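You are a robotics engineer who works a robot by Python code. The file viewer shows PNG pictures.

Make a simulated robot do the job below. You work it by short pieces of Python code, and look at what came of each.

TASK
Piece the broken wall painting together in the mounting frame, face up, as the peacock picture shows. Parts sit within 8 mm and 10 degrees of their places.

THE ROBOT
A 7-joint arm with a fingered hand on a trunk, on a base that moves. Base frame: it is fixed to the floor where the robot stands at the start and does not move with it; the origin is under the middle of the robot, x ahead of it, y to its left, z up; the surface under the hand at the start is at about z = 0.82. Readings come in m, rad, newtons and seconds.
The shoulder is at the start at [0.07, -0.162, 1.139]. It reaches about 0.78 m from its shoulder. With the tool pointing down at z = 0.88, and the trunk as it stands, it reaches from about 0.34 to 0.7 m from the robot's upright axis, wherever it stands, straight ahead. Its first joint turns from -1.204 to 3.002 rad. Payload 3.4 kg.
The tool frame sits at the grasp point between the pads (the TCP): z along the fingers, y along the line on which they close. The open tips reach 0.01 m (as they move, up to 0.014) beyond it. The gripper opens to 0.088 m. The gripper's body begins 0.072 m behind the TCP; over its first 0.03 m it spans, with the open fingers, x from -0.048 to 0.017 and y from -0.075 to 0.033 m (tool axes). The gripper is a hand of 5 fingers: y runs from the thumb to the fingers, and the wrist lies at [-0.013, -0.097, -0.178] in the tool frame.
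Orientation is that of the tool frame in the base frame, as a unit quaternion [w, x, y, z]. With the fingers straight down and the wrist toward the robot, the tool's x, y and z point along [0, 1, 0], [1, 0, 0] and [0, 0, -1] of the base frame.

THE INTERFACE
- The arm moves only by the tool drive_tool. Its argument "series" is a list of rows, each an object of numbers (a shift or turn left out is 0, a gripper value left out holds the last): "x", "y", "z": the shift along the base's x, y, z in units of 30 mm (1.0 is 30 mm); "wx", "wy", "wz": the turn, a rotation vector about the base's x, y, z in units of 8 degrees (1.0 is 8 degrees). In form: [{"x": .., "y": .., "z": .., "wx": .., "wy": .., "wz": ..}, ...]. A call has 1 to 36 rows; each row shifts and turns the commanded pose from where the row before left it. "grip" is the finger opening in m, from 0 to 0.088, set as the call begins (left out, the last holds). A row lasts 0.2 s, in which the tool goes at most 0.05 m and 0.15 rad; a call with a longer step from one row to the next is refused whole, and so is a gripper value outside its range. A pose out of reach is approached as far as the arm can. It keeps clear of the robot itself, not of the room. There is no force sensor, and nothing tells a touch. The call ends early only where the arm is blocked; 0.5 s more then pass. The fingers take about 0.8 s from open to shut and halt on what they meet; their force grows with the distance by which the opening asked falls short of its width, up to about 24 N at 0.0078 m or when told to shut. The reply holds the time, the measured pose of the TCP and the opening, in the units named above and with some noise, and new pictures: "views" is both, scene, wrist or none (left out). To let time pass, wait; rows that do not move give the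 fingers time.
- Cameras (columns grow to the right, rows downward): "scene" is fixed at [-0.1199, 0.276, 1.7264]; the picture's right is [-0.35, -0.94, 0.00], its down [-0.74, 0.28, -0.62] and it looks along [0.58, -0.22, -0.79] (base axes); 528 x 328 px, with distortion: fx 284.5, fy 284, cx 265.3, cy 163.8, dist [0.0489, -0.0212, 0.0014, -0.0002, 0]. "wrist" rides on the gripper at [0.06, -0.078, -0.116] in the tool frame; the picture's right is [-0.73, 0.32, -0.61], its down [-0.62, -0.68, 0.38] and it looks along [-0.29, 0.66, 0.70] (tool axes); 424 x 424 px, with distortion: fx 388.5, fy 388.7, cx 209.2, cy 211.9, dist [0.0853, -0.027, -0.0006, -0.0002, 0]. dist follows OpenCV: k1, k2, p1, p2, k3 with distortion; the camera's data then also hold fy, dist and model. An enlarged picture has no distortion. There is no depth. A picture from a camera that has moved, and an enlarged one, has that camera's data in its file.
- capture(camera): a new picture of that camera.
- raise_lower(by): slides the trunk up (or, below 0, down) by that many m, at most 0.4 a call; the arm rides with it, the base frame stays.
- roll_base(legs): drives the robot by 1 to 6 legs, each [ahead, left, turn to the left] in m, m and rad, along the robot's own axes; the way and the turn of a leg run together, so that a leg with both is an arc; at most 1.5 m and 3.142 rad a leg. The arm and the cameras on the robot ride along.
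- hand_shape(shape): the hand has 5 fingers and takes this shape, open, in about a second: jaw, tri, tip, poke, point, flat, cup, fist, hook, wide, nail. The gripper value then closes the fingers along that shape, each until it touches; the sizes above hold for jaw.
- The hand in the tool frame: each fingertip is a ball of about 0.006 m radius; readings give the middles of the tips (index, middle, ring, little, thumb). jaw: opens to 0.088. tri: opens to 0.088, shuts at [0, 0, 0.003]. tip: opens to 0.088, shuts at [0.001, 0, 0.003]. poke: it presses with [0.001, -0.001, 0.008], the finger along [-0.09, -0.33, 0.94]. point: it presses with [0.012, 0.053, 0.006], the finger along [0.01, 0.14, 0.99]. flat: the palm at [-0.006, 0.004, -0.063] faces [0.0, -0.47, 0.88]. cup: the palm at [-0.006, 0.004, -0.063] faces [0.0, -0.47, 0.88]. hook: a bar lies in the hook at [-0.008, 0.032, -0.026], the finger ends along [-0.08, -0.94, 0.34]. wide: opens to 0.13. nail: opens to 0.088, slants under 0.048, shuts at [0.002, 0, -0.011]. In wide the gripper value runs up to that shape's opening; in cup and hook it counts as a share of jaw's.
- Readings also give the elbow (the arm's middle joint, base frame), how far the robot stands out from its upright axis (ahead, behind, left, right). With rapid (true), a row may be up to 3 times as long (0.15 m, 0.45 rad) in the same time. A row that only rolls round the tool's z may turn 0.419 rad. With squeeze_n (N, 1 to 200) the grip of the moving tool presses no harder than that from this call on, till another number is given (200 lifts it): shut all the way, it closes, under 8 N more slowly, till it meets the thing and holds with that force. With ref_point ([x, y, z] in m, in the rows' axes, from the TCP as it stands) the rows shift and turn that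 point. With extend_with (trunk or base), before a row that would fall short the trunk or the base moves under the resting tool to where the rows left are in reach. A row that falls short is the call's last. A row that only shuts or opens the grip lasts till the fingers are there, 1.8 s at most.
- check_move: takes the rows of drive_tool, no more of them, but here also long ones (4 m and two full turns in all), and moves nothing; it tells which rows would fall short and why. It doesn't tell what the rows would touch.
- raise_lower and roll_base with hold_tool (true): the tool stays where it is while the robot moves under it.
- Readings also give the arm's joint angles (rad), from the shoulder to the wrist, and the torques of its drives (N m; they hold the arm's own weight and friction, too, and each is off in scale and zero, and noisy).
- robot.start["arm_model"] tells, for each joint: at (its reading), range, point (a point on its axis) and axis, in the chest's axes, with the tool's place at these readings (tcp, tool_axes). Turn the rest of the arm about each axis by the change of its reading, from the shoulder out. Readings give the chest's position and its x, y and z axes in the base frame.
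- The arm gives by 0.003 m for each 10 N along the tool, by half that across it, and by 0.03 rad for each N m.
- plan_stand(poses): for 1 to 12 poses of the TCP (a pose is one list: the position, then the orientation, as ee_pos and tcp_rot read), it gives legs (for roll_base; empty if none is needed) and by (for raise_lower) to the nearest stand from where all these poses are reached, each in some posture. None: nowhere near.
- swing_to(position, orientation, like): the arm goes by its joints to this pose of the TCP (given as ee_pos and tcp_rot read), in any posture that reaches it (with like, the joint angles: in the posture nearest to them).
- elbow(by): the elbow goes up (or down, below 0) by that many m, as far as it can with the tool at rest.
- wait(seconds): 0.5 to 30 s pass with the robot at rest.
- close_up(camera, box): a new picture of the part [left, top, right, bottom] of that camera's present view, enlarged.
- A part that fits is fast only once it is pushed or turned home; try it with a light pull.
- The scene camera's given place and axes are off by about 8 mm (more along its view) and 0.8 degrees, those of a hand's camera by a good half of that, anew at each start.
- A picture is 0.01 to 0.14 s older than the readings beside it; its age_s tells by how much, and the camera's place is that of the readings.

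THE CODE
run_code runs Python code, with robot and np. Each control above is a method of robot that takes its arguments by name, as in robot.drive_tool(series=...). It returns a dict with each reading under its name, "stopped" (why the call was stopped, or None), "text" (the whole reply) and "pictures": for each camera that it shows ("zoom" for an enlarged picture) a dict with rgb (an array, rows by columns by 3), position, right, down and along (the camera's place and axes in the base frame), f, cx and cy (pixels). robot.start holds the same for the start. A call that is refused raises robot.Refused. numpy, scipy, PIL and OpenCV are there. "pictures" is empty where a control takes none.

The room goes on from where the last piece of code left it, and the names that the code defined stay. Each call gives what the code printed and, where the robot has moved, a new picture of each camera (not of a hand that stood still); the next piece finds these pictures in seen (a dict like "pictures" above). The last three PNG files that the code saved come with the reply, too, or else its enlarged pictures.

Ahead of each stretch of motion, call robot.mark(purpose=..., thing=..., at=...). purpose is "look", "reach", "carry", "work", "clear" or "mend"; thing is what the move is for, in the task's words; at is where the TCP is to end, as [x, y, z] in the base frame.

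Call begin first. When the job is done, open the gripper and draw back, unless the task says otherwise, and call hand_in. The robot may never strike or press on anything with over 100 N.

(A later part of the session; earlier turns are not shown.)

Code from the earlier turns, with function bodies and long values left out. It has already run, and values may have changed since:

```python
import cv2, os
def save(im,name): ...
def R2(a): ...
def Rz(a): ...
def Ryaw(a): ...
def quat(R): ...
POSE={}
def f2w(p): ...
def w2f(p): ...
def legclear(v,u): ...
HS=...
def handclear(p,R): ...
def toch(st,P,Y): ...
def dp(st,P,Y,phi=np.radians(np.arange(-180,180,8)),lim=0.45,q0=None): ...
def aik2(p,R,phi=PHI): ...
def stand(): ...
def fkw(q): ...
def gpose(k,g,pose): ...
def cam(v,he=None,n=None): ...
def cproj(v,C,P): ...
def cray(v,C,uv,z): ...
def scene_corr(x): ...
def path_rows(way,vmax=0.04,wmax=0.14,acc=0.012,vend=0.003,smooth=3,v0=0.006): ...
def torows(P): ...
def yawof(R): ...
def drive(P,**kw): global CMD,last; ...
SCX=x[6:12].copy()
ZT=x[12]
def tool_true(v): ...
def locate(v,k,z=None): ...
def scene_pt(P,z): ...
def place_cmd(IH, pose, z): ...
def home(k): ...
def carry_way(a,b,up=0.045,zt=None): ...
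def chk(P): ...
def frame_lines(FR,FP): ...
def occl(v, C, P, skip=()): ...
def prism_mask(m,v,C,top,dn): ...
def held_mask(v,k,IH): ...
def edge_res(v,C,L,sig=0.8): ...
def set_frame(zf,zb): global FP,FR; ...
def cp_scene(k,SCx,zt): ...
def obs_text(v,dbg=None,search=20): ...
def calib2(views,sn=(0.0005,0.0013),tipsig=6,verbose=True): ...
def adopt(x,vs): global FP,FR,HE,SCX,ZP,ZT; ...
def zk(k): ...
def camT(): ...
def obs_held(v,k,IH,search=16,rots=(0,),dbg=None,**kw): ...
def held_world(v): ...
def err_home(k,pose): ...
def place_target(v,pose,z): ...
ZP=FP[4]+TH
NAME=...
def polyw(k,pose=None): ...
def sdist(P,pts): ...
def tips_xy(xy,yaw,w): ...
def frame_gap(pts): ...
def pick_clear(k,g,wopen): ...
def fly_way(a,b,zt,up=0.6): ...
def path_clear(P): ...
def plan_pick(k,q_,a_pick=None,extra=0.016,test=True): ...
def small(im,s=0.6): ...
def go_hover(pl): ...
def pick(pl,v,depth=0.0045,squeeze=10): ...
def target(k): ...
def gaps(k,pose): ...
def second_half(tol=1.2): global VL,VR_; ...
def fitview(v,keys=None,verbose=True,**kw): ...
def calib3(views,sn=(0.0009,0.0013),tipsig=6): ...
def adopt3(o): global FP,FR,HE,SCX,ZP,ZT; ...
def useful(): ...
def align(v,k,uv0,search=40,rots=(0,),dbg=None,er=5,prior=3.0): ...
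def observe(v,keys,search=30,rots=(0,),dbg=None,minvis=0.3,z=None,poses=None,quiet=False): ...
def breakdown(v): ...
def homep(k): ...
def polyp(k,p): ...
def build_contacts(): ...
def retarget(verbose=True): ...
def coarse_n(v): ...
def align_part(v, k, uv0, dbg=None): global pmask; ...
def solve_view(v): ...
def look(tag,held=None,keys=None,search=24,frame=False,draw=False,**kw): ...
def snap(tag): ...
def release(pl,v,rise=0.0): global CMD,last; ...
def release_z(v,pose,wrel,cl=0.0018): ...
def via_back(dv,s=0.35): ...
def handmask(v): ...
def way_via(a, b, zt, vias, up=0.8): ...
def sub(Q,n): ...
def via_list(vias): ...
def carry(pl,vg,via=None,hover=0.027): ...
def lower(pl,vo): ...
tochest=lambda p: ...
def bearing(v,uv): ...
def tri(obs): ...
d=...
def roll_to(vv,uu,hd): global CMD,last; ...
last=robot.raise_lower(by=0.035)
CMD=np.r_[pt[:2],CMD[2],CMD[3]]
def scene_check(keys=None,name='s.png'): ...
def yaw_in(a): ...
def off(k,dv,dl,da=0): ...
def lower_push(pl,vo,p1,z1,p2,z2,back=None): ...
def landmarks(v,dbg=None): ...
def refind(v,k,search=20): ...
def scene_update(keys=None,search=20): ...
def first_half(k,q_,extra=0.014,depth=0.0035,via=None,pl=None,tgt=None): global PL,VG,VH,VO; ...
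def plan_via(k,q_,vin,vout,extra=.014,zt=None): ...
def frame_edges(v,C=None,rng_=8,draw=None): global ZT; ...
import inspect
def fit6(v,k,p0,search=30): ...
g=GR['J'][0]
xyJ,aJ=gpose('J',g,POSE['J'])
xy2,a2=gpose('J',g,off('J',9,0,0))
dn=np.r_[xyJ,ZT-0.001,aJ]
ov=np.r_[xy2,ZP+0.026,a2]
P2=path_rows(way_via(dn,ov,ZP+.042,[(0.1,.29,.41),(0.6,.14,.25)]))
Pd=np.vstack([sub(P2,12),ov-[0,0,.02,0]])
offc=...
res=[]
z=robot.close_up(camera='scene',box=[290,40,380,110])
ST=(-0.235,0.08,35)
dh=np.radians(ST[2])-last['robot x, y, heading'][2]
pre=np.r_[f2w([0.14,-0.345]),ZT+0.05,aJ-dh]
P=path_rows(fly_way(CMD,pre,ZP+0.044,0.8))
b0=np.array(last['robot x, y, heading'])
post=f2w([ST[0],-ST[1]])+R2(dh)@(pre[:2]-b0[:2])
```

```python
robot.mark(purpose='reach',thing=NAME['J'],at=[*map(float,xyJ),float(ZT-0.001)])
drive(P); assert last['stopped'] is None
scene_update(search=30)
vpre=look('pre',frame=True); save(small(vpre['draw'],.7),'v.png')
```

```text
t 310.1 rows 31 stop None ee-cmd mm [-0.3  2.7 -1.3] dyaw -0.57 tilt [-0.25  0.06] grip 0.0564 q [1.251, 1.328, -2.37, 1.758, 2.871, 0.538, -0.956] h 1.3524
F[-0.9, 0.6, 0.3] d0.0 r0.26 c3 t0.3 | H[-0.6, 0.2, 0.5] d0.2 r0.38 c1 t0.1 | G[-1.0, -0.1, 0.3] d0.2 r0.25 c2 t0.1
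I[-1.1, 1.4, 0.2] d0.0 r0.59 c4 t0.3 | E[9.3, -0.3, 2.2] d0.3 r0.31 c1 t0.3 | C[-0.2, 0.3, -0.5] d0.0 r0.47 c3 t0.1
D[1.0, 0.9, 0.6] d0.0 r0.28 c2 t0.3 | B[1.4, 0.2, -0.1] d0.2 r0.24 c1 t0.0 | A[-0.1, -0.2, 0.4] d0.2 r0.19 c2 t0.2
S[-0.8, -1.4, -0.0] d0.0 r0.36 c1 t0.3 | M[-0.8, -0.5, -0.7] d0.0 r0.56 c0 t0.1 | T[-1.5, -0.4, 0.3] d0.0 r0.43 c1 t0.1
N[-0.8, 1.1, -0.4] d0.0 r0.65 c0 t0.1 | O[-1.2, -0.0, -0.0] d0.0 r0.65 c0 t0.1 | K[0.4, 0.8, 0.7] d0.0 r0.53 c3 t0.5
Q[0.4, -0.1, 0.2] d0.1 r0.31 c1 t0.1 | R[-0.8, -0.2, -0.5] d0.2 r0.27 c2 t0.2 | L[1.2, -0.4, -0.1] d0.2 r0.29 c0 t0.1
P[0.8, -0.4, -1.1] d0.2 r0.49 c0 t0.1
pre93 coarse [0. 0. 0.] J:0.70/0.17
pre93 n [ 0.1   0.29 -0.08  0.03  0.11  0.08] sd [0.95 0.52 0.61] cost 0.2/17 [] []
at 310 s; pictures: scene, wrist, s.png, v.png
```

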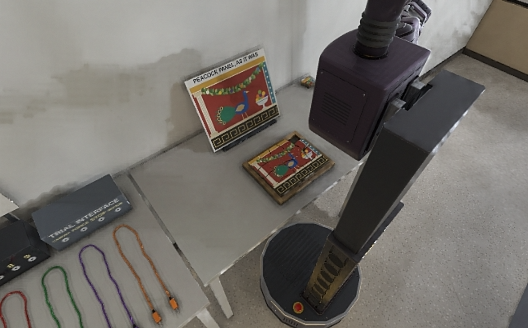

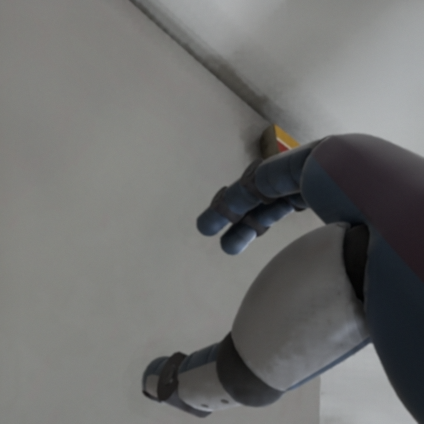

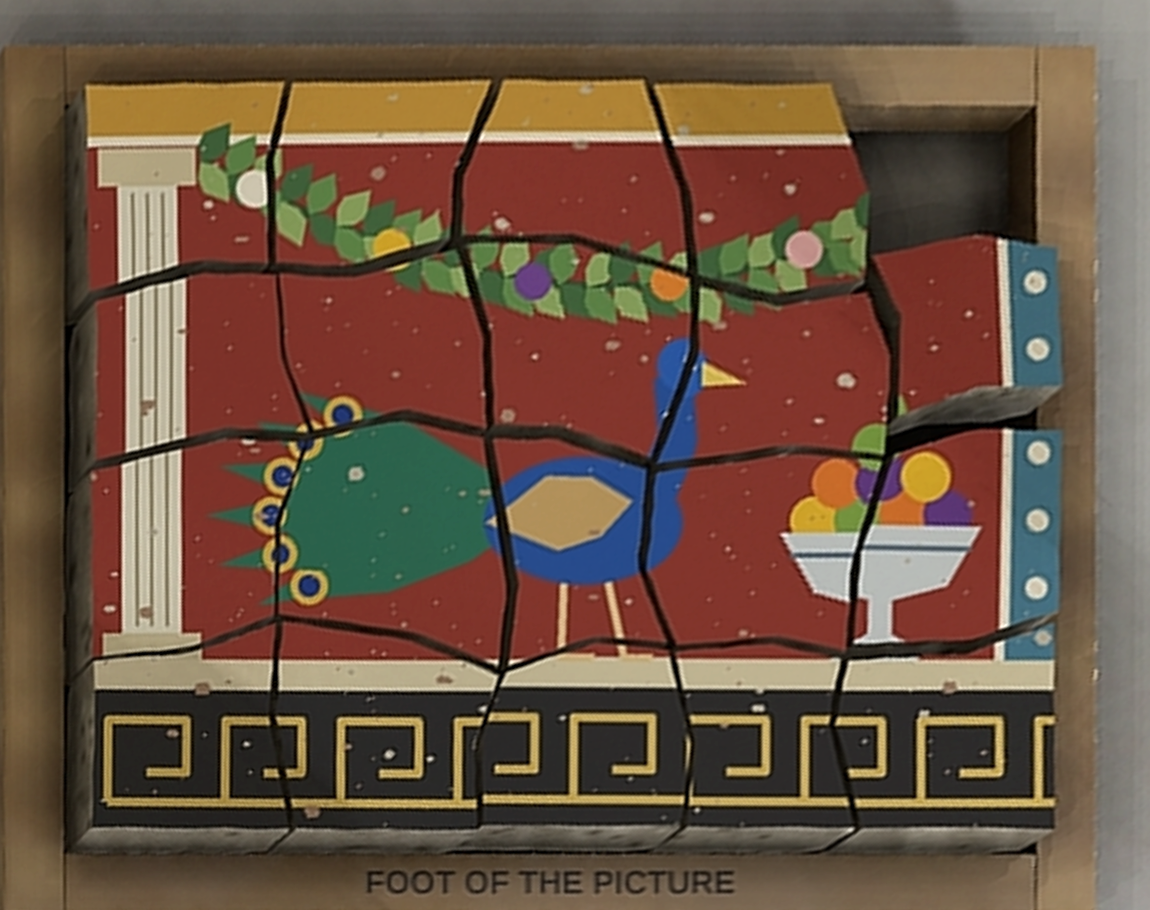

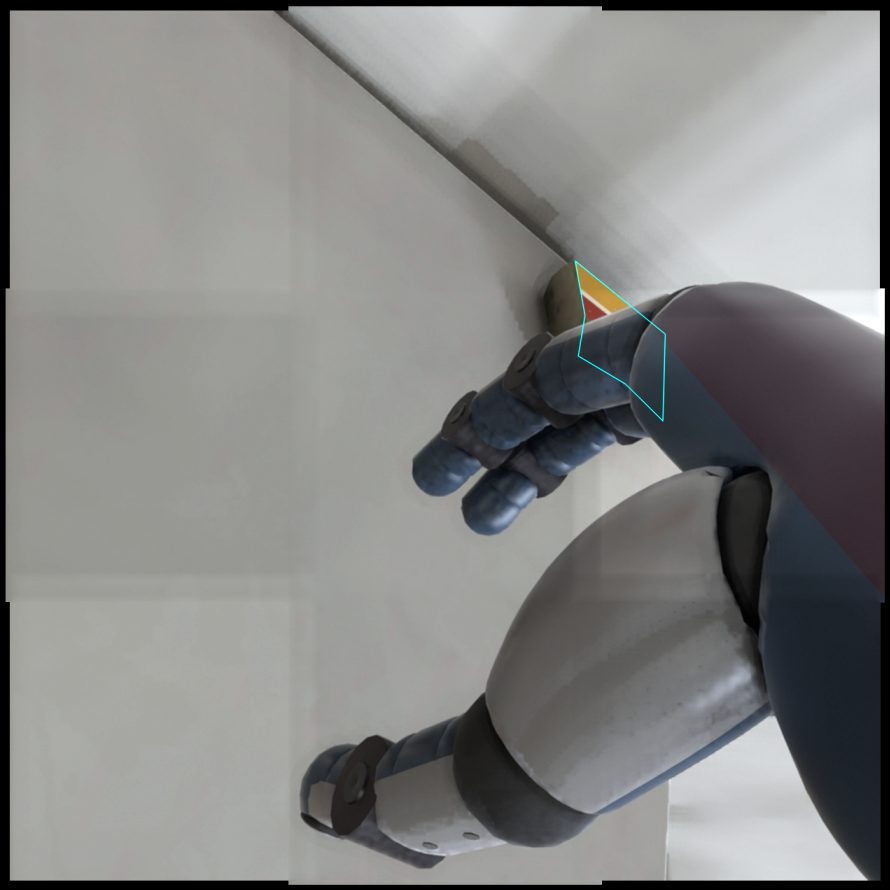

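```python
C=cam(vpre); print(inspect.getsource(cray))
im=vpre['rgb'].astype(float).mean(2); s_=im.shape[0]/890
pts=[]
for x in range(300,560,20):
    y0=12+(x-277)*(262-12)/(568-277); X=int(x*s_); Y=int(y0*s_); col=cv2.GaussianBlur(im,(0,0),1)[Y-20:Y+20,X]; j=np.argmax(np.diff(col)); pts.append([X,Y-20+j+.5])
pts=np.array(pts); d=cray(vpre,C,pts) if True else None
print(d if not isinstance(d,np.ndarray) else d.shape)
```

```text
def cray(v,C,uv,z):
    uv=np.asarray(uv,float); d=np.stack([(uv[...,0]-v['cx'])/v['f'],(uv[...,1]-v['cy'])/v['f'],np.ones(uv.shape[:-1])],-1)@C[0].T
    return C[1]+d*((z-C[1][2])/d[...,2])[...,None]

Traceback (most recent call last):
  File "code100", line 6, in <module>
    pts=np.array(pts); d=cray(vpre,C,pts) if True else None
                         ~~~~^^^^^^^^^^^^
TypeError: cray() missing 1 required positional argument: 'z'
at 310 s; pictures: none, as the robot has not moved
```

```python
W=cray(vpre,C,pts,0.8205); print(w2f(W).round(4))
print('elbow',last['elbow'],w2f(np.array(last['elbow'][:2])))
xy=f2w([ST[0],-ST[1]]); st=[*xy,np.radians(ST[2]),1.353]
q,m,el=aik2(*toch(st,[np.r_[xyJ,0.842]],[aJ]),np.radians(np.arange(-180,180,8)))
for i in np.nonzero(m[0]>0)[0]:
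    e=el[0][i%len(el[0])]; ew=Rz(st[2])@e+[st[0],st[1],st[3]]; print(q[0][i].round(2),round(m[0][i],2),w2f(ew[:2]).round(3),ew[2].round(3))
print(w2f(polyw('J')))
z=robot.close_up(camera='scene',box=[270,55,340,100]); save(z['pictures']['zoom']['rgb'],'v.png')
```

```text
[[0.378  0.2649]
 [0.378  0.2747]
 [0.378  0.2843]
 [0.378  0.2944]
 [0.3783 0.3047]
 [0.378  0.3151]
 [0.3783 0.3259]
 [0.3784 0.3367]
 [0.3783 0.3481]
 [0.3783 0.3599]
 [0.3783 0.3714]
 [0.3783 0.3837]
 [0.3783 0.3959]]
elbow [0.5809, -0.461, 1.305] [-0.0539  0.4167]
[ 1.11  0.92 -2.54  0.88 -1.45 -0.26 -2.5 ] 0.03 [0.102 0.396] 1.243
[ 1.05  0.96 -2.36  0.88 -1.56 -0.2  -2.52] 0.21 [0.093 0.405] 1.239
[ 0.97  1.   -2.17  0.88 -1.7  -0.13 -2.5 ] 0.4 [0.083 0.412] 1.234
[ 0.88  1.02 -1.96  0.88 -2.01 -0.07 -2.32] 0.53 [0.073 0.418] 1.228
[ 0.67  1.04 -1.52  0.88  1.94 -0.08 -0.23] 0.53 [0.053 0.426] 1.213
[ 0.57  1.03 -1.3   0.88  1.68 -0.14 -0.09] 0.53 [0.044 0.428] 1.204
[ 0.47  1.01 -1.09  0.88  1.54 -0.21 -0.07] 0.53 [0.035 0.428] 1.194
[ 0.38  0.98 -0.89  0.88  1.44 -0.27 -0.1 ] 0.53 [0.026 0.426] 1.184
[ 0.31  0.95 -0.71  0.88  1.35 -0.33 -0.13] 0.53 [0.019 0.423] 1.173
[ 0.26  0.9  -0.54  0.88  1.27 -0.39 -0.18] 0.53 [0.012 0.418] 1.163
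[ 0.22  0.85 -0.38  0.88  1.19 -0.46 -0.23] 0.53 [0.007 0.412] 1.153
[ 0.2   0.8  -0.23  0.88  1.12 -0.51 -0.29] 0.53 [0.002 0.404] 1.143
[ 0.19  0.75 -0.1   0.88  1.04 -0.57 -0.35] 0.53 [-0.     0.395] 1.133
[ 0.18  0.69  0.03  0.88  0.97 -0.63 -0.41] 0.53 [-0.002  0.385] 1.125
[ 0.19  0.64  0.16  0.88  0.9  -0.68 -0.47] 0.53 [-0.002  0.374] 1.117
[ 0.21  0.58  0.28  0.88  0.82 -0.73 -0.54] 0.53 [-0.001  0.363] 1.11
[ 0.23  0.53  0.4   0.88  0.75 -0.77 -0.6 ] 0.53 [0.002 0.351] 1.105
[ 0.25  0.48  0.51  0.88  0.67 -0.81 -0.67] 0.53 [0.006 0.339] 1.101
[ 0.29  0.44  0.62  0.88  0.59 -0.85 -0.74] 0.53 [0.011 0.328] 1.098
[ 0.32  0.39  0.74  0.88  0.52 -0.88 -0.81] 0.53 [0.017 0.316] 1.096
[ 0.37  0.36  0.85  0.88  0.44 -0.91 -0.89] 0.5 [0.024 0.305] 1.096
[ 0.41  0.32  0.96  0.88  0.36 -0.94 -0.96] 0.47 [0.033 0.295] 1.098
[ 0.46  0.29  1.08  0.88  0.28 -0.96 -1.04] 0.45 [0.042 0.285] 1.101
[ 0.51  0.27  1.19  0.88  0.2  -0.97 -1.11] 0.44 [0.051 0.277] 1.105
[[0.3474 0.4007]
 [0.3504 0.4566]
 [0.3002 0.4589]
 [0.3037 0.4364]
 [0.2986 0.4106]
 [0.322  0.4106]]
at 310 s; pictures: v.png
```

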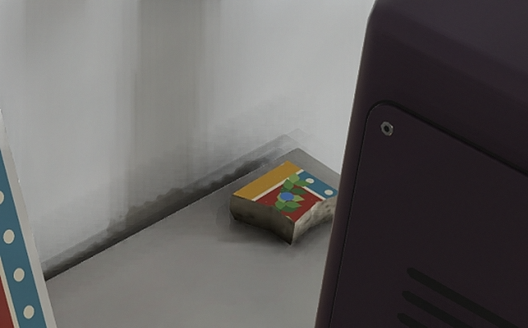

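```python
def test_stand(ST):
    b0=np.array(last['robot x, y, heading']); b1=np.r_[f2w([ST[0],-ST[1]]),np.radians(ST[2])]; dh=b1[2]-b0[2]
    c1=np.r_[b1[:2]+R2(dh)@(CMD[:2]-b0[:2]),CMD[2],CMD[3]+dh]
    hov=np.r_[xyJ,ZT+0.030,aJ]; Pa=path_rows([c1,hov]); Pb=path_rows(way_via(dn,ov,ZP+.042,[(0.1,.29,.41),(0.6,.14,.25)]))
    Q=np.vstack([sub(Pa,8),hov-[0,0,.015,0],sub(Pb,20),ov-[0,0,.015,0],np.r_[gpose('J',g,home('J'))[0],ZP,a2]])
    Qb=np.c_[b0[:2]+(Q[:,:2]-b1[:2])@R2(dh),Q[:,2],Q[:,3]-dh]
    assert abs(Qb[0]-CMD).max()<1e-6
    r=robot.check_move(series=torows(Qb)); return w2f(c1[:2]).round(3),r.get('would fall short')
for S_ in [(-0.235,0.08,35),(-0.235,0.05,32),(-0.235,0.11,35),(-0.235,0.08,25),(-0.25,0.12,45)]:
    print(S_,test_stand(S_))
```

```text
(-0.235, 0.08, 35) (array([0.218, 0.375]), 'row 15, 16, 17, 18, 19, 20, 21, 22, 23, 24, 25, 26, 27 (row 15: joint 3, 5 at its end (1 is at the shoulder); short by 0.02 m and 0.017 rad; another posture of the arm reaches the last pose; with extend_with the robot looks for a place from which the rows are in reach)')
(-0.235, 0.05, 32) (array([0.202, 0.369]), 'row 17, 18, 19, 20, 21, 22, 23, 24, 25, 26, 27 (row 17: joint 3, 5 at its end (1 is at the shoulder); short by 0.039 m and 0.017 rad; another posture of the arm reaches the last pose; with extend_with the robot looks for a place from which the rows are in reach)')
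(-0.235, 0.11, 35) (array([0.218, 0.405]), 'row 14, 15, 17, 19, 20, 21, 22, 23, 24 (row 14: joint 3, 5 at its end (1 is at the shoulder); short by 0.04 m and 0.017 rad; another posture of the arm reaches the last pose; with extend_with the robot looks for a place from which the rows are in reach)')
(-0.235, 0.08, 25) (array([0.16, 0.45]), 'row 14, 15, 16, 17, 19, 20, 21, 22, 24 (row 14: joint 3, 5 at its end (1 is at the shoulder); short by 0.041 m and 0.017 rad; another posture of the arm reaches the last pose; with extend_with the robot looks for a place from which the rows are in reach)')
(-0.25, 0.12, 45) (array([0.248, 0.332]), 'row 15, 16, 17, 18, 19, 20, 21, 22, 23, 24, 25, 26, 27 (row 15: joint 3, 5 at its end (1 is at the shoulder); short by 0.029 m and 0.017 rad; another posture of the arm reaches the last pose; with extend_with the robot looks for a place from which the rows are in reach)')
at 310 s; pictures: scene, wrist
```

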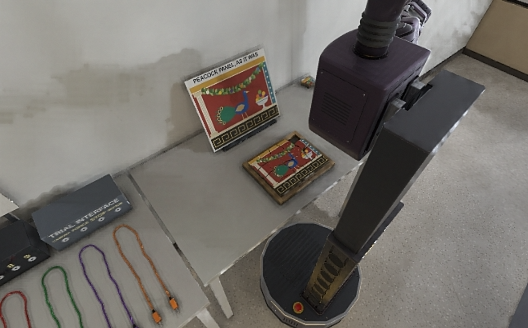

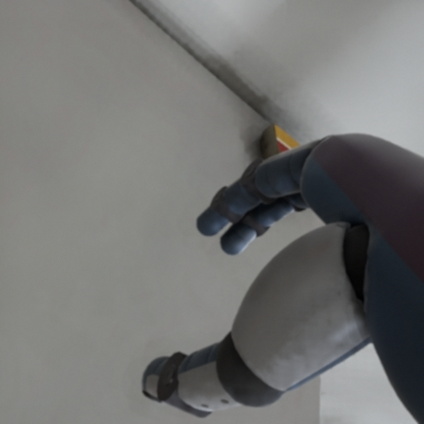

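```python
def fam(st,p,a,step=8):
    ph=np.radians(np.arange(-180,180,step)); q,m,el=aik2(*toch(st,[p],[a]),ph)
    for i in np.nonzero(m[0]>0)[0]:
        e=el[0][i%len(el[0])]; ew=Rz(st[2])@e+[st[0],st[1],st[3]]; print(i//len(ph),i%len(ph),q[0][i].round(2),round(m[0][i],2),w2f(ew[:2]).round(3),ew[2].round(3))
print('now'); fam(stand(),CMD[:3],CMD[3])
print('place'); fam(st,ov[:3],ov[3])
val,qq=dp(st,Pd[:,:3],Pd[:,3]); print(val); print(qq.round(2))
print([j['range'] for j in robot.start['arm_model']['joints']] if 'joints' in robot.start['arm_model'] else robot.start['arm_model'])
```

```text
now
0 20 [ 1.14  1.35 -2.23  1.74 -0.25 -0.51  2.12] 0.34 [-0.065  0.418] 1.299
0 24 [ 0.67  1.39 -1.67  1.74 -0.12 -0.49  1.88] 0.77 [-0.088  0.422] 1.285
0 28 [ 0.16  1.37 -1.07  1.74  0.01 -0.48  1.64] 0.77 [-0.111  0.424] 1.27
0 32 [-0.17  1.3  -0.65  1.74  0.15 -0.49  1.39] 0.77 [-0.132  0.421] 1.252
0 36 [-0.33  1.22 -0.4   1.74  0.27 -0.52  1.16] 0.77 [-0.151  0.416] 1.233
0 40 [-0.41  1.13 -0.23  1.74  0.38 -0.55  0.95] 0.75 [-0.169  0.408] 1.214
0 44 [-0.44  1.03 -0.1   1.74  0.46 -0.6   0.76] 0.71 [-0.184  0.396] 1.194
1 3 [-0.45  0.93  0.01  1.74  0.52 -0.65  0.58] 0.7 [-0.196  0.382] 1.174
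1 7 [-0.44  0.83  0.1   1.74  0.56 -0.71  0.43] 0.7 [-0.206  0.365] 1.154
1 11 [-0.42  0.73  0.19  1.74  0.58 -0.77  0.29] 0.64 [-0.212  0.346] 1.135
1 15 [-0.39  0.64  0.27  1.74  0.6  -0.84  0.15] 0.58 [-0.215  0.326] 1.117
1 19 [-0.36  0.54  0.35  1.74  0.6  -0.9   0.03] 0.51 [-0.215  0.304] 1.1
1 23 [-0.31  0.45  0.42  1.74  0.59 -0.97 -0.09] 0.45 [-0.212  0.281] 1.085
1 27 [-0.27  0.37  0.5   1.74  0.57 -1.03 -0.2 ] 0.39 [-0.205  0.258] 1.072
1 31 [-0.21  0.28  0.59  1.74  0.54 -1.09 -0.31] 0.33 [-0.195  0.234] 1.061
1 35 [-0.15  0.2   0.67  1.74  0.51 -1.15 -0.42] 0.27 [-0.182  0.211] 1.053
1 39 [-0.09  0.13  0.76  1.74  0.47 -1.2  -0.53] 0.21 [-0.167  0.189] 1.048
1 43 [-0.02  0.06  0.85  1.74  0.43 -1.25 -0.64] 0.16 [-0.149  0.168] 1.045
2 2 [ 0.06 -0.    0.95  1.74  0.38 -1.3  -0.75] 0.12 [-0.129  0.149] 1.045
2 6 [ 0.14 -0.05  1.05  1.74  0.33 -1.34 -0.86] 0.08 [-0.108  0.132] 1.048
2 10 [ 0.23 -0.1   1.16  1.74  0.27 -1.37 -0.98] 0.04 [-0.085  0.117] 1.053
place
1 31 [-0.17  0.53 -0.82  2.12 -0.39 -1.39  1.25] 0.03 [-0.115  0.354] 1.076
1 35 [-0.26  0.44 -0.69  2.12 -0.42 -1.34  1.13] 0.08 [-0.143  0.341] 1.07
1 39 [-0.33  0.35 -0.58  2.12 -0.44 -1.28  1.01] 0.13 [-0.17   0.323] 1.066
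1 43 [-0.39  0.26 -0.48  2.12 -0.45 -1.22  0.88] 0.19 [-0.195  0.303] 1.064
2 2 [-0.44  0.16 -0.39  2.12 -0.46 -1.17  0.76] 0.25 [-0.217  0.279] 1.064
2 6 [-0.48  0.05 -0.3   2.12 -0.46 -1.11  0.63] 0.3 [-0.236  0.253] 1.066
0.3037166680816359
[[ 0.22  0.85 -0.38  0.88  1.19 -0.46 -0.23]
 [ 0.21  0.86 -0.36  0.92  1.16 -0.47 -0.19]
 [ 0.03  0.94 -0.2   1.22  0.96 -0.59  0.07]
 [-0.14  0.93 -0.09  1.45  0.77 -0.65  0.28]
 [-0.35  0.87 -0.03  1.77  0.46 -0.76  0.6 ]
 [-0.4   0.85 -0.07  1.9   0.31 -0.82  0.74]
 [-0.45  0.74 -0.17  2.09  0.06 -0.98  0.89]
 [-0.48  0.33  0.01  2.14  0.01 -1.05  0.49]
 [-0.5  -0.03 -0.01  2.17 -0.21 -1.04  0.3 ]
 [-0.49  0.07 -0.18  2.15 -0.34 -1.08  0.53]
 [-0.48  0.04 -0.28  2.13 -0.45 -1.1   0.61]
 [-0.48  0.05 -0.3   2.12 -0.46 -1.11  0.63]
 [-0.47  0.05 -0.3   2.05 -0.47 -1.04  0.67]]
{'at': [-0.02182, 2.10452, 0.30683, 1.90747, 1.86227, -1.05191, 0.51592], 'range': [[-1.15192, 2.96706], [-0.40143, 2.56563], [-2.56563, 2.56563], [0.03491, 2.51327], [-2.86234, 2.86234], [-1.41372, 1.41372], [-3.00197, 3.00197]], 'point': [[0.0699, -0.0926, 0.0002], [0.0699, -0.1592, 0.0004], [0.0709, -0.2389, 0.0477], [0.1006, -0.4204, 0.1649], [0.1852, -0.4062, 0.1856], [0.3452, -0.33, 0.1958], [0.3783, -0.3301, 0.1518]], 'axis': [[0.0, -1.0, 0.0022], [-0.9998, 0.0, 0.0216], [0.011, -0.8598, 0.5105], [-0.2843, 0.4868, 0.826], [0.9012, 0.4296, 0.0569], [0.3951, -0.8684, 0.2998], [0.6017, -0.002, -0.7987]], 'slides': [False, False, False, False, False, False, False], 'tcp': [0.442, -0.3178, 0.0179], 'tool_axes': [[-0.0011, 1.0, -0.0034], [1.0, 0.0011, -0.0002], [-0.0002, -0.0034, -1.0]]}
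at 310 s; pictures: none, as the robot has not moved
```

```python
q0=np.array(last['joint angles']); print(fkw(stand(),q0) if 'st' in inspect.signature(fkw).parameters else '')
```

```text
at 310 s; pictures: none, as the robot has not moved
```

```python
def swing_pred(q1,n=25):
    out=[]; 
    for s in np.linspace(0,1,n):
        p,R,ps=fkw(q0+(q1-q0)*s); H=p+HS[:,:3]@R.T
        out.append([*w2f(p[:2]),p[2],np.degrees(np.arccos(-R[2,2])),(H[:,2]-HS[:,3]).min(),*handclear(p,R)])
    return np.array(out)
b0=np.array(last['robot x, y, heading']); b1=np.r_[f2w([ST[0],-ST[1]]),np.radians(ST[2])]; dh=b1[2]-b0[2]
back=lambda p:np.r_[b0[:2]+(p[:2]-b1[:2])@R2(dh),p[2],p[3]-dh]
for tv,tu,tz in ((0.29,0.42,0.895),(0.25,0.40,0.895)):
    e=back(np.r_[f2w([tv,-tu]),tz,aJ]); print('end',w2f(e[:2]),e)
    ph=np.radians(np.arange(-180,180,8)); q,m,el=aik2(*toch(stand(),[e[:3]],[e[3]]),ph)
    for i in np.nonzero(m[0]>0.2)[0]:
        o=swing_pred(q[0][i]); print(q[0][i].round(2),'v',o[:,0].min().round(3),o[:,0].max().round(3),'u',o[:,1].min().round(3),o[:,1].max().round(3),'z',o[:,2].min().round(3),o[:,2].max().round(3),'tilt %.0f'%o[:,3].max(),'low %.3f'%o[:,4].min(),'wall %.3f'%o[:,5].min())
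```

```text
end [0.2028 0.4016] [ 0.8183 -0.3621  0.895   0.2141]
[ 1.21  1.26 -2.24  1.39 -0.23 -0.21  2.17] v 0.139 0.203 u 0.288 0.402 z 0.884 0.912 tilt 20 low 0.866 wall 0.126
[ 0.96  1.3  -1.89  1.39  0.12 -0.21  1.71] v 0.139 0.203 u 0.29 0.402 z 0.89 0.914 tilt 19 low 0.874 wall 0.126
[ 0.65  1.3  -1.48  1.39  0.43 -0.24  1.29] v 0.139 0.203 u 0.288 0.402 z 0.893 0.914 tilt 18 low 0.879 wall 0.126
[ 0.36  1.28 -1.09  1.39  0.64 -0.29  0.97] v 0.139 0.203 u 0.279 0.402 z 0.894 0.915 tilt 18 low 0.882 wall 0.126
[ 0.15  1.23 -0.78  1.39  0.76 -0.35  0.74] v 0.139 0.206 u 0.264 0.402 z 0.894 0.916 tilt 19 low 0.882 wall 0.123
[ 0.01  1.17 -0.53  1.39  0.83 -0.42  0.56] v 0.139 0.218 u 0.246 0.402 z 0.894 0.92 tilt 20 low 0.882 wall 0.112
[-0.07  1.09 -0.35  1.39  0.86 -0.49  0.41] v 0.139 0.231 u 0.226 0.402 z 0.894 0.925 tilt 21 low 0.882 wall 0.100
[-0.12  1.01 -0.2   1.39  0.86 -0.56  0.28] v 0.139 0.244 u 0.204 0.402 z 0.894 0.933 tilt 22 low 0.882 wall 0.087
[-0.13  0.93 -0.07  1.39  0.85 -0.63  0.17] v 0.139 0.259 u 0.182 0.402 z 0.894 0.943 tilt 24 low 0.882 wall 0.074
[-0.14  0.85  0.05  1.39  0.83 -0.71  0.07] v 0.139 0.274 u 0.161 0.402 z 0.894 0.955 tilt 25 low 0.882 wall 0.060
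[-0.12  0.77  0.15  1.39  0.8  -0.78 -0.03] v 0.139 0.29 u 0.14 0.402 z 0.894 0.97 tilt 27 low 0.882 wall 0.047
[-0.1   0.69  0.25  1.39  0.77 -0.84 -0.12] v 0.139 0.307 u 0.121 0.403 z 0.894 0.988 tilt 28 low 0.882 wall 0.033
[-0.07  0.61  0.34  1.39  0.72 -0.91 -0.21] v 0.139 0.324 u 0.103 0.403 z 0.894 1.008 tilt 30 low 0.882 wall 0.018
[-0.03  0.53  0.44  1.39  0.68 -0.97 -0.3 ] v 0.139 0.342 u 0.086 0.403 z 0.894 1.03 tilt 32 low 0.882 wall 0.002
[ 0.01  0.46  0.53  1.39  0.62 -1.03 -0.39] v 0.139 0.359 u 0.072 0.403 z 0.894 1.056 tilt 34 low 0.882 wall -0.014
[ 0.06  0.39  0.62  1.39  0.57 -1.08 -0.48] v 0.139 0.377 u 0.059 0.403 z 0.894 1.084 tilt 37 low 0.882 wall -0.030
[ 0.11  0.33  0.72  1.39  0.51 -1.13 -0.58] v 0.139 0.394 u 0.048 0.403 z 0.894 1.115 tilt 41 low 0.882 wall -0.045
[ 0.17  0.27  0.81  1.39  0.44 -1.18 -0.67] v 0.139 0.41 u 0.04 0.403 z 0.894 1.148 tilt 45 low 0.882 wall -0.059
[ 0.24  0.22  0.91  1.39  0.38 -1.21 -0.76] v 0.139 0.425 u 0.034 0.403 z 0.894 1.184 tilt 50 low 0.882 wall -0.072
end [0.167  0.3748] [ 0.7756 -0.3487  0.895   0.2141]
[ 1.2   1.33 -2.26  1.59 -0.24 -0.37  2.14] v 0.109 0.167 u 0.268 0.376 z 0.881 0.911 tilt 22 low 0.861 wall 0.162
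[ 0.82  1.37 -1.79  1.59 -0.04 -0.35  1.84] v 0.122 0.167 u 0.265 0.376 z 0.884 0.912 tilt 22 low 0.866 wall 0.162
[ 0.37  1.36 -1.24  1.59  0.15 -0.36  1.53] v 0.135 0.167 u 0.256 0.376 z 0.886 0.912 tilt 22 low 0.870 wall 0.162
[ 0.03  1.31 -0.8   1.59  0.33 -0.39  1.24] v 0.139 0.167 u 0.241 0.376 z 0.888 0.912 tilt 23 low 0.873 wall 0.162
[-0.16  1.24 -0.51  1.59  0.47 -0.43  0.99] v 0.139 0.174 u 0.223 0.376 z 0.89 0.913 tilt 23 low 0.876 wall 0.157
[-0.26  1.16 -0.31  1.59  0.57 -0.48  0.78] v 0.139 0.182 u 0.202 0.376 z 0.892 0.917 tilt 24 low 0.880 wall 0.148
[-0.31  1.07 -0.16  1.59  0.64 -0.54  0.6 ] v 0.139 0.192 u 0.18 0.376 z 0.894 0.923 tilt 25 low 0.882 wall 0.138
[-0.33  0.98 -0.04  1.59  0.68 -0.61  0.44] v 0.139 0.204 u 0.157 0.376 z 0.894 0.93 tilt 27 low 0.882 wall 0.125
[-0.33  0.88  0.06  1.59  0.7  -0.68  0.31] v 0.139 0.219 u 0.134 0.376 z 0.894 0.941 tilt 28 low 0.882 wall 0.111
[-0.31  0.79  0.16  1.59  0.71 -0.75  0.18] v 0.139 0.235 u 0.111 0.376 z 0.894 0.954 tilt 29 low 0.882 wall 0.097
[-0.29  0.7   0.24  1.59  0.7  -0.81  0.07] v 0.139 0.252 u 0.09 0.376 z 0.894 0.969 tilt 30 low 0.882 wall 0.083
[-0.25  0.61  0.33  1.59  0.68 -0.88 -0.04] v 0.139 0.269 u 0.069 0.376 z 0.894 0.987 tilt 32 low 0.882 wall 0.069
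[-0.22  0.53  0.41  1.59  0.66 -0.95 -0.15] v 0.139 0.287 u 0.051 0.376 z 0.894 1.008 tilt 33 low 0.882 wall 0.054
[-0.17  0.45  0.5   1.59  0.62 -1.01 -0.25] v 0.139 0.306 u 0.034 0.376 z 0.894 1.032 tilt 35 low 0.882 wall 0.038
[-0.12  0.37  0.58  1.59  0.59 -1.07 -0.35] v 0.139 0.325 u 0.02 0.376 z 0.894 1.058 tilt 37 low 0.882 wall 0.021
[-0.06  0.29  0.67  1.59  0.54 -1.13 -0.46] v 0.139 0.344 u 0.007 0.376 z 0.894 1.087 tilt 40 low 0.882 wall 0.004
[ 0.    0.22  0.76  1.59  0.49 -1.18 -0.56] v 0.139 0.362 u -0.004 0.376 z 0.894 1.119 tilt 43 low 0.882 wall -0.013
at 310 s; pictures: none, as the robot has not moved
```

```python
e=back(np.r_[f2w([0.28,-0.42]),0.897,aJ]); ph=np.radians(np.arange(-180,180,8)); q,m,el=aik2(*toch(stand(),[e[:3]],[e[3]]),ph)
ii=np.nonzero(m[0]>0.2)[0]; i=ii[np.argmin(abs(q[0][ii,2]+0.55))]; q1=q[0][i]; o=swing_pred(q1); print(q1.round(2),o[:,4:].min(0).round(3),e)
assert o[:,5].min()>0.09 and o[:,6].min()>0.03 and o[:,4].min()>0.87
qt=[float(x) for x in quat(Ryaw(e[3]))]; print(qt,last['tcp_rot'])
assert abs(abs(np.dot(qt,last['tcp_rot']))-1)<0.01
robot.mark(purpose='reach',thing=NAME['J'],at=[*map(float,xyJ),float(ZT-0.001)])
last=robot.swing_to(position=[float(x) for x in e[:3]],orientation=qt,like=[float(x) for x in q1]); CMD=e.copy()
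print(last['text'])
for S_ in [(-0.235,0.08,35),(-0.235,0.06,35),(-0.235,0.10,35),(-0.25,0.10,40)]:
    print(S_,test_stand(S_))
```

```text
[-0.08  1.17 -0.45  1.43  0.79 -0.43  0.58] [0.882 0.121 0.048] [ 0.8084 -0.3637  0.897   0.2141]
[0.0, 0.6275201579316046, 0.7786003155595905, 0.0] [-0.002, 0.631, 0.775, -0.001]
time_s: 314.0
ee_pos: [0.8076, -0.3624, 0.8969]
tcp_rot: [-0.002, 0.629, 0.777, 0.002]
grip_width: 0.0566
shape: tri
fingertips: [[0.0083, 0.0329, 0.0039], [-0.0068, 0.0343, 0.004], [-0.0214, -0.0055, -0.0472], [-0.0299, -0.0067, -0.0517], [-0.0001, -0.0339, 0.0029]]
joint angles: [-0.093, 1.164, -0.431, 1.445, 0.773, -0.438, 0.597]
joint torques: [4.44, 11.51, 3.79, 0.88, 0.01, 0.44, -0.09]
elbow: [0.5095, -0.4738, 1.2187]
trunk travel left (down, up): [-0.841, 0.099]
robot x, y, heading: [0.2463, -0.109, 0.433]
stands out: [0.458, 0.261, 0.261, 0.524]
chest position: [0.2498, -0.1114, 1.3547]
chest axes: [[0.9069, 0.4213, 0.0], [-0.4213, 0.9069, 0.0024], [0.001, -0.0022, 1.0]]
(-0.235, 0.08, 35) (array([0.28, 0.42]), None)
(-0.235, 0.06, 35) (array([0.28, 0.4 ]), None)
(-0.235, 0.1, 35) (array([0.28, 0.44]), None)
(-0.25, 0.1, 40) (array([0.293, 0.394]), None)
at 314 s; pictures: scene, wrist
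```

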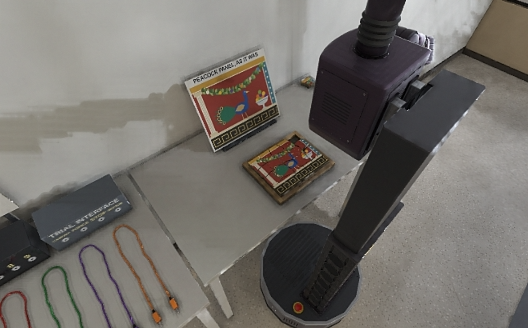

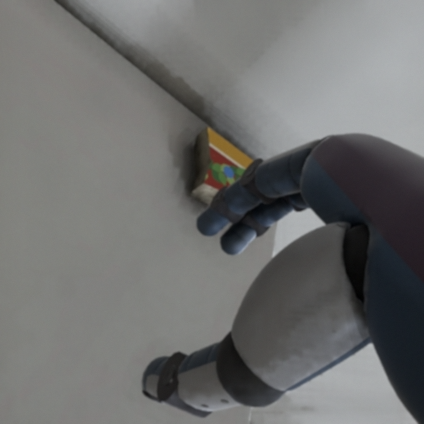

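```python
robot.mark(purpose='reach',thing=NAME['J'],at=[*map(float,xyJ),float(ZT-0.001)])
roll_to(*ST)
vs=look('stand',frame=True); pt,Rt=tool_true(vs); print(pt,last['ee_pos'],CMD,w2f(pt[:2]))
p,c=locate(vs,'J'); print((p-POSE['J'])*1e3,c)
save(small(vs['draw'],.7),'v.png')
```

```text
leg [-0.001 -0.108  0.178]
{'stopped': None, 'time_s': 315.9, 'ee_pos': [0.8971, -0.3526, 0.8976], 'tcp_rot': [-0.002, 0.556, 0.831, 0.001], 'grip_width': 0.0566, 'joint angles': [-0.091, 1.166, -0.433, 1.445, 0.775, -0.436, 0.593], 'robot x, y, heading': [0.2994, -0.202, 0.615], 'chest position': [0.3028, -0.2052, 1.3534]}
ee-cmd [-1.2082 -1.8253  0.6   ] -0.2638156457775632
stand94 coarse [-0.5 -1.   0. ] J:0.69/1.00
stand94 n [-0.82 -1.11  0.19  0.02 -0.38 -0.18] sd [0.32 0.23 0.34] cost 2.7/17 [] []
[ 0.8971 -0.3525  0.8974] [0.8971, -0.3526, 0.8976] [ 0.8983 -0.3508  0.897   0.3961] [0.2804 0.4185]
[0.0278 0.0394 0.476 ] 1.7886076636222474
at 316 s; pictures: scene, wrist, v.png
```

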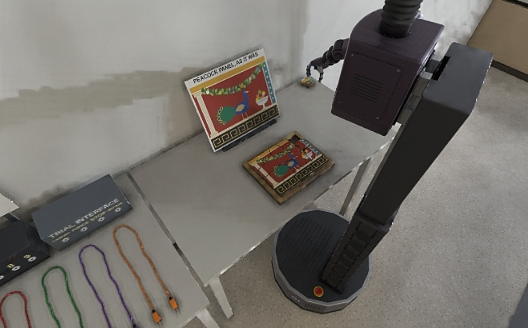

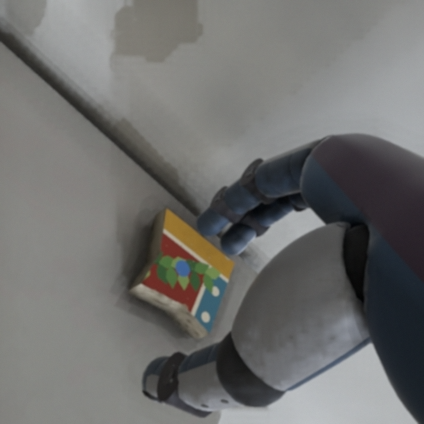

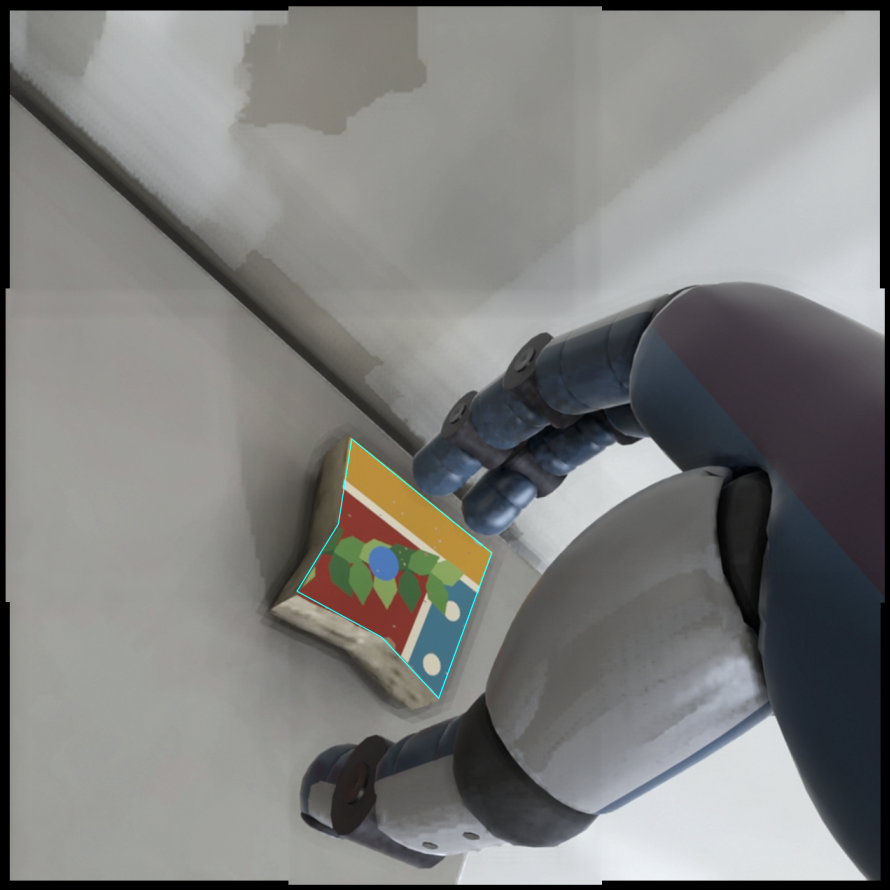

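```python
def wallrect(v,vw):
    U,Z=np.meshgrid(np.linspace(0.28,0.48,500),np.linspace(0.92,0.78,350)); P=np.dstack([f2w(np.stack([np.full_like(U,vw),-U],-1).reshape(-1,2)).reshape(*U.shape,2),Z]) if f2w(np.zeros((3,2))).shape==(3,2) else None
    uv=cproj(v,cam(v),P.reshape(-1,3)).reshape(*U.shape,2).astype(np.float32); return cv2.remap(v['rgb'],uv[...,0],uv[...,1],cv2.INTER_LINEAR)
def rayv(v,uv):
    C=cam(v); d=np.array([(uv[0]-v['cx'])/v['f'],(uv[1]-v['cy'])/v['f'],1])@C[0].T; return C[1],d/np.linalg.norm(d)
for a,b in (((464,140),(253,251)),((556,209),(383,365))):
    o1,d1=rayv(vpre,np.array(a)*s_); o2,d2=rayv(vs,np.array(b)*s_); t=np.linalg.lstsq(np.c_[d1,-d2],o2-o1,rcond=None)[0]; X=o1+t[0]*d1; print(w2f(X[:2]),X[2],np.linalg.norm(X-o2-t[1]*d2))
rows=[np.hstack([wallrect(vpre,vw),wallrect(vs,vw)]) for vw in (0.385,0.395,0.405)]
save(np.vstack(rows),'v.png')
z=robot.close_up(camera='scene',box=[285,40,355,100]); save(z['pictures']['zoom']['rgb'],'w.png')
```

```text
[0.396  0.3443] 0.8224073662051957 0.0009999139860172683
[0.3986 0.3977] 0.8255315509591239 0.00274947794202537
at 316 s; pictures: v.png, w.png
```

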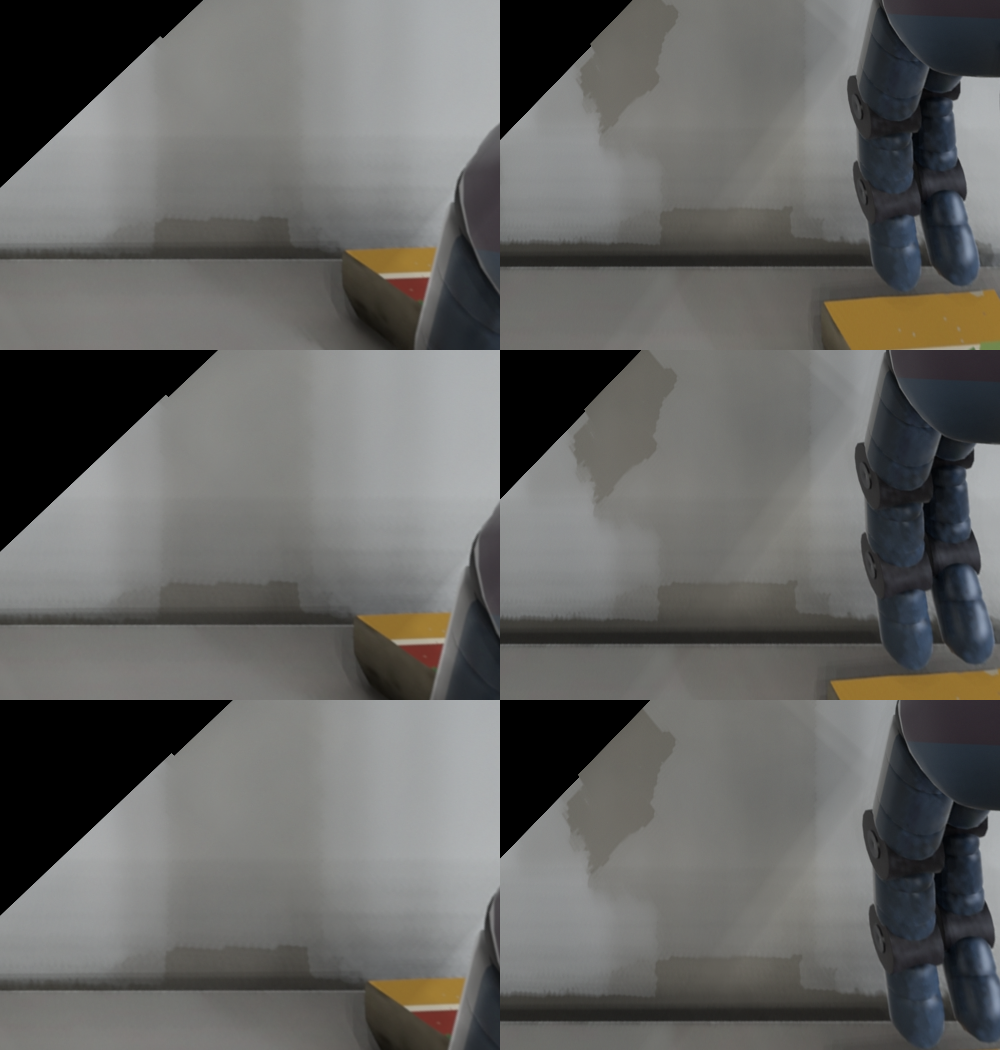

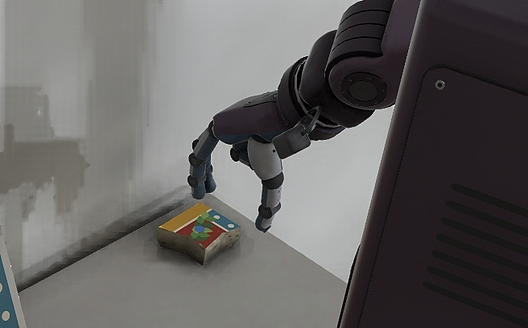

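```python
CMD[:2]=pt[:2]
hov=np.r_[xyJ,ZT+0.030,aJ]
PL=dict(k='J',g=g,P=path_rows([CMD,np.r_[CMD[:2]*.3+xyJ*.7,CMD[2]-0.010,aJ],hov],acc=0.008),wopen=g['w']+0.013,a2=a2,ok=True,minclear=0.0)
print(PL['P'].round(3),chk(np.vstack([PL['P'],dn])))
VH=go_hover(PL)
VG=pick(PL,VH,0.0032); print(last['grip_width'],g['w'])
save(np.hstack([small(VH['draw'],.6),small(VG['draw'],.6)]),'v.png')
```

```text
[[ 0.897 -0.353  0.897  0.396]
 [ 0.902 -0.352  0.896  0.395]
 [ 0.913 -0.352  0.892  0.394]
 [ 0.928 -0.351  0.886  0.392]
 [ 0.937 -0.35   0.88   0.392]
 [ 0.943 -0.35   0.875  0.392]
 [ 0.944 -0.35   0.873  0.392]] None
t 317.4 rows 6 stop None ee-cmd mm [ 0.  -0.3  1.8] dyaw -0.03 tilt [-0.22  0.29] grip 0.0602 q [0.223, 1.044, -0.632, 1.096, 1.121, -0.394, 0.155] h 1.3546
J_hover95 coarse [ 1.  -0.5 -1. ] J:0.64/0.86
J_hover95 n [ 0.3  -0.22 -0.08 -0.01 -0.09 -0.13] sd [0.27 0.21 0.3 ] cost 0.9/17 [] []
moved vs map [-0.01  0.01  0.74] cost 0.9
step [ -0.3   0.3 -30.7   0.8]
t 318.7 rows 5 stop None ee-cmd mm [ 0.2 -0.1 -0.8] dyaw -0.17 tilt [-0.22  0.29] grip 0.0602 q [0.276, 0.948, -0.665, 0.925, 1.264, -0.34, -0.056] h 1.3546
t 321.2 stop None ee-cmd [ 0.6 -0.3 -1. ] grip 0.0425 [[0.0076, 0.0269, 0.0027], [-0.0081, 0.0264, 0.0029], [-0.0004, -0.0285, 0.0022]]
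held J 0.66 2.1 0.59 in hand t [-2.23 -0.81 -0.27] change mm [-0.73 -0.71 -0.07] deg [-0.33 -0.03  1.25] sd [0.29 0.36 0.54] [0.39 0.35 0.26] cost 1.0
J_grip96 coarse [0. 0. 0.] J:0.66/0.59
J_grip96 n [0. 0. 0. 0. 0. 0.] sd [1.1 1.1 1.1] cost 0.0/6 [] []
top z vs table pieces -0.8 tip depth [np.float64(3.0), np.float64(3.2), np.float64(2.5)]
0.0425 0.04656905170703694
at 321 s; pictures: scene, wrist, v.png
```

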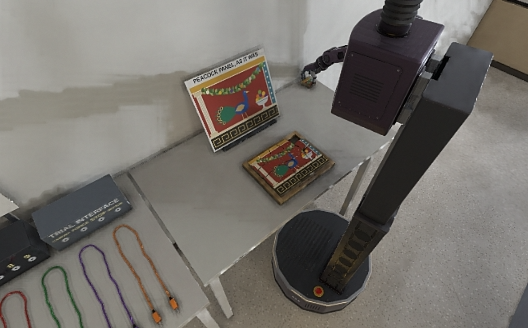

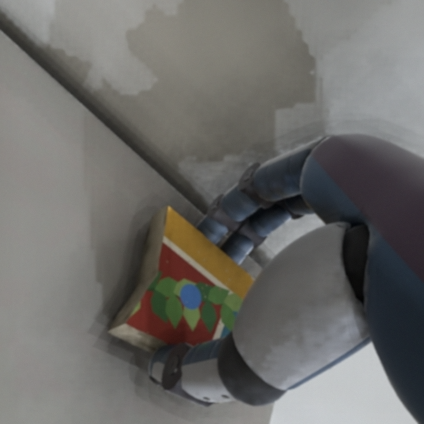

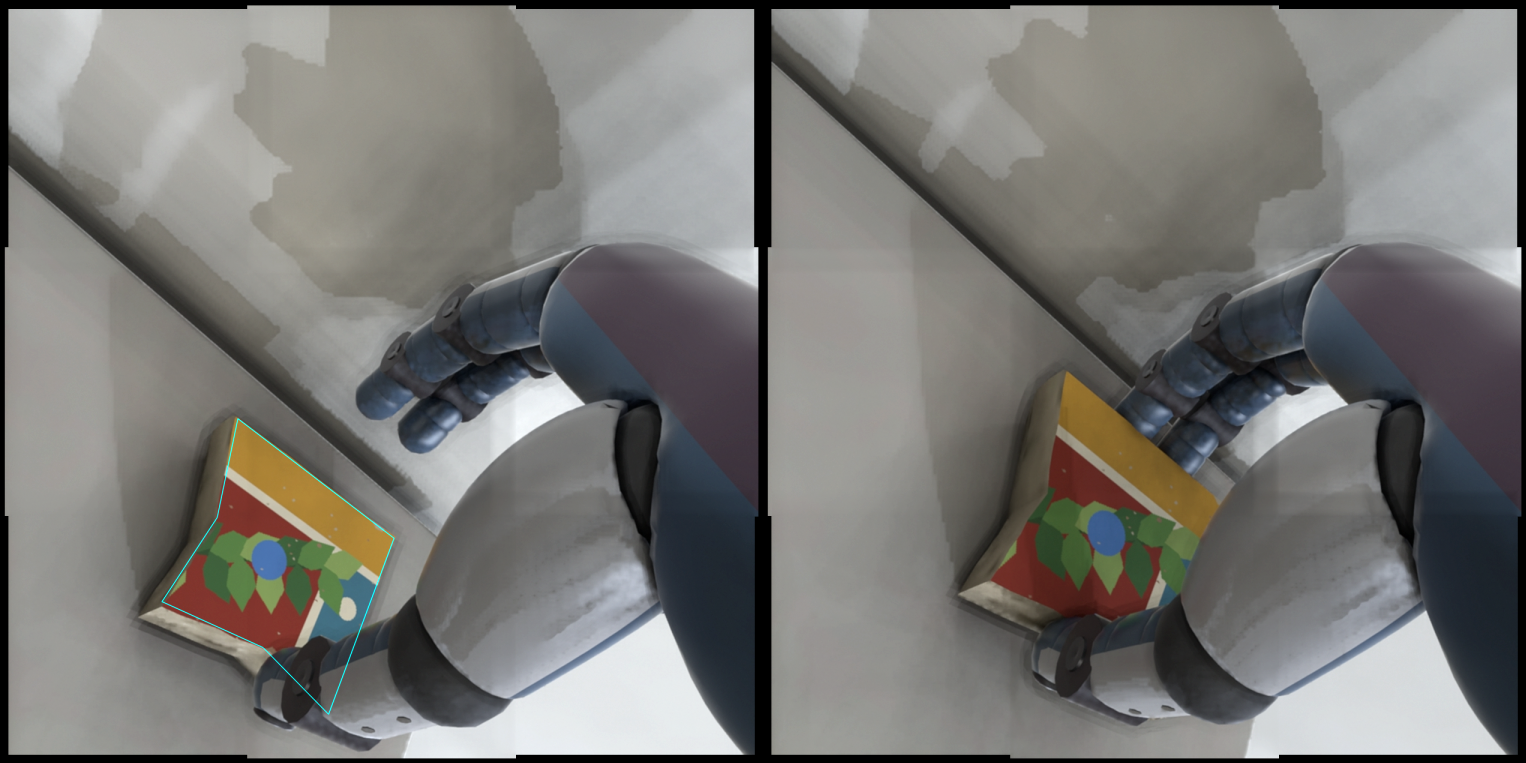

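```python
sv=VH['rgb'].shape[0]/763; C=cam(VH)
top=cray(VH,C,np.array([[163,601]])*sv,ZT); bot=cray(VH,C,np.array([[139,617]])*sv,0.8215); print(w2f(top[:,:2]),w2f(bot[:,:2]))
for dv in (9,10,11):
    for dl in (-1,0): print(dv,dl,gaps('J',off('J',dv,dl,0.5)))
Ep=POSE['E'].copy(); POSE['E']=off('E',0.3,-0.5,0.7); print('E home',gaps('E',POSE['E']))
for dv in (-4,-3,-2,0,0.5):
    for dl in (-1,-0.5,0): print(dv,dl,gaps('J',off('J',dv,dl,0.5)))
POSE['E']=Ep
# E's gaps along its way back
for dv in (9.3,7,5,3,1): print(dv,gaps('E',off('E',dv,-0.5,1.2)))
```

```text
[[0.2988 0.4108]] [[0.3003 0.4131]]
9 -1 {'E': -0.3, 'Q': 3.0, 'fr': -6.5}
9 0 {'E': -0.2, 'Q': 2.0, 'fr': -6.5}
10 -1 {'E': 0.7, 'Q': 2.9, 'fr': -7.5}
10 0 {'E': 0.5, 'Q': 1.9, 'fr': -7.5}
11 -1 {'E': 1.7, 'Q': 2.9, 'fr': -8.5}
11 0 {'E': 1.5, 'Q': 1.9, 'fr': -8.5}
E home {'G': 5.2, 'Q': 3.3, 'R': 2.1, 'P': 1.2, 'fr': 1.2}
-4 -1 {'E': -3.3, 'Q': 2.0, 'R': 2.2, 'fr': 1.4}
-4 -0.5 {'E': -3.4, 'Q': 1.5, 'R': 1.7, 'fr': 1.9}
-4 0 {'E': -3.4, 'Q': 1.1, 'R': 1.2, 'fr': 2.4}
-3 -1 {'E': -2.3, 'Q': 2.3, 'R': 2.6, 'fr': 1.4}
-3 -0.5 {'E': -2.4, 'Q': 1.8, 'R': 2.3, 'fr': 1.9}
-3 0 {'E': -2.6, 'Q': 1.4, 'R': 1.9, 'fr': 2.4}
-2 -1 {'E': -1.5, 'Q': 2.6, 'R': 3.3, 'fr': 1.4}
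-2 -0.5 {'E': -1.6, 'Q': 2.2, 'R': 3.1, 'fr': 1.9}
-2 0 {'E': -1.6, 'Q': 1.7, 'R': 2.8, 'fr': 2.4}
0 -1 {'E': 0.3, 'Q': 3.3, 'R': 5.1, 'fr': 1.4}
0 -0.5 {'E': 0.2, 'Q': 2.8, 'R': 4.9, 'fr': 1.9}
0 0 {'E': 0.2, 'Q': 2.3, 'R': 4.7, 'fr': 2.4}
0.5 -1 {'E': 0.8, 'Q': 3.2, 'R': 5.5, 'fr': 1.4}
0.5 -0.5 {'E': 0.7, 'Q': 2.7, 'R': 5.4, 'fr': 1.9}
0.5 0 {'E': 0.7, 'Q': 2.2, 'R': 5.2, 'fr': 2.0}
9.3 {'Q': 2.8, 'R': 1.8, 'fr': 1.1}
7 {'Q': 2.9, 'R': 1.9, 'P': 7.6, 'fr': 1.1}
5 {'Q': 2.9, 'R': 2.0, 'P': 5.7, 'fr': 1.1}
3 {'G': 7.3, 'Q': 3.0, 'R': 2.1, 'P': 3.7, 'fr': 1.1}
1 {'G': 5.7, 'Q': 3.1, 'R': 2.1, 'P': 1.8, 'fr': 1.1}
at 321 s; pictures: none, as the robot has not moved
```

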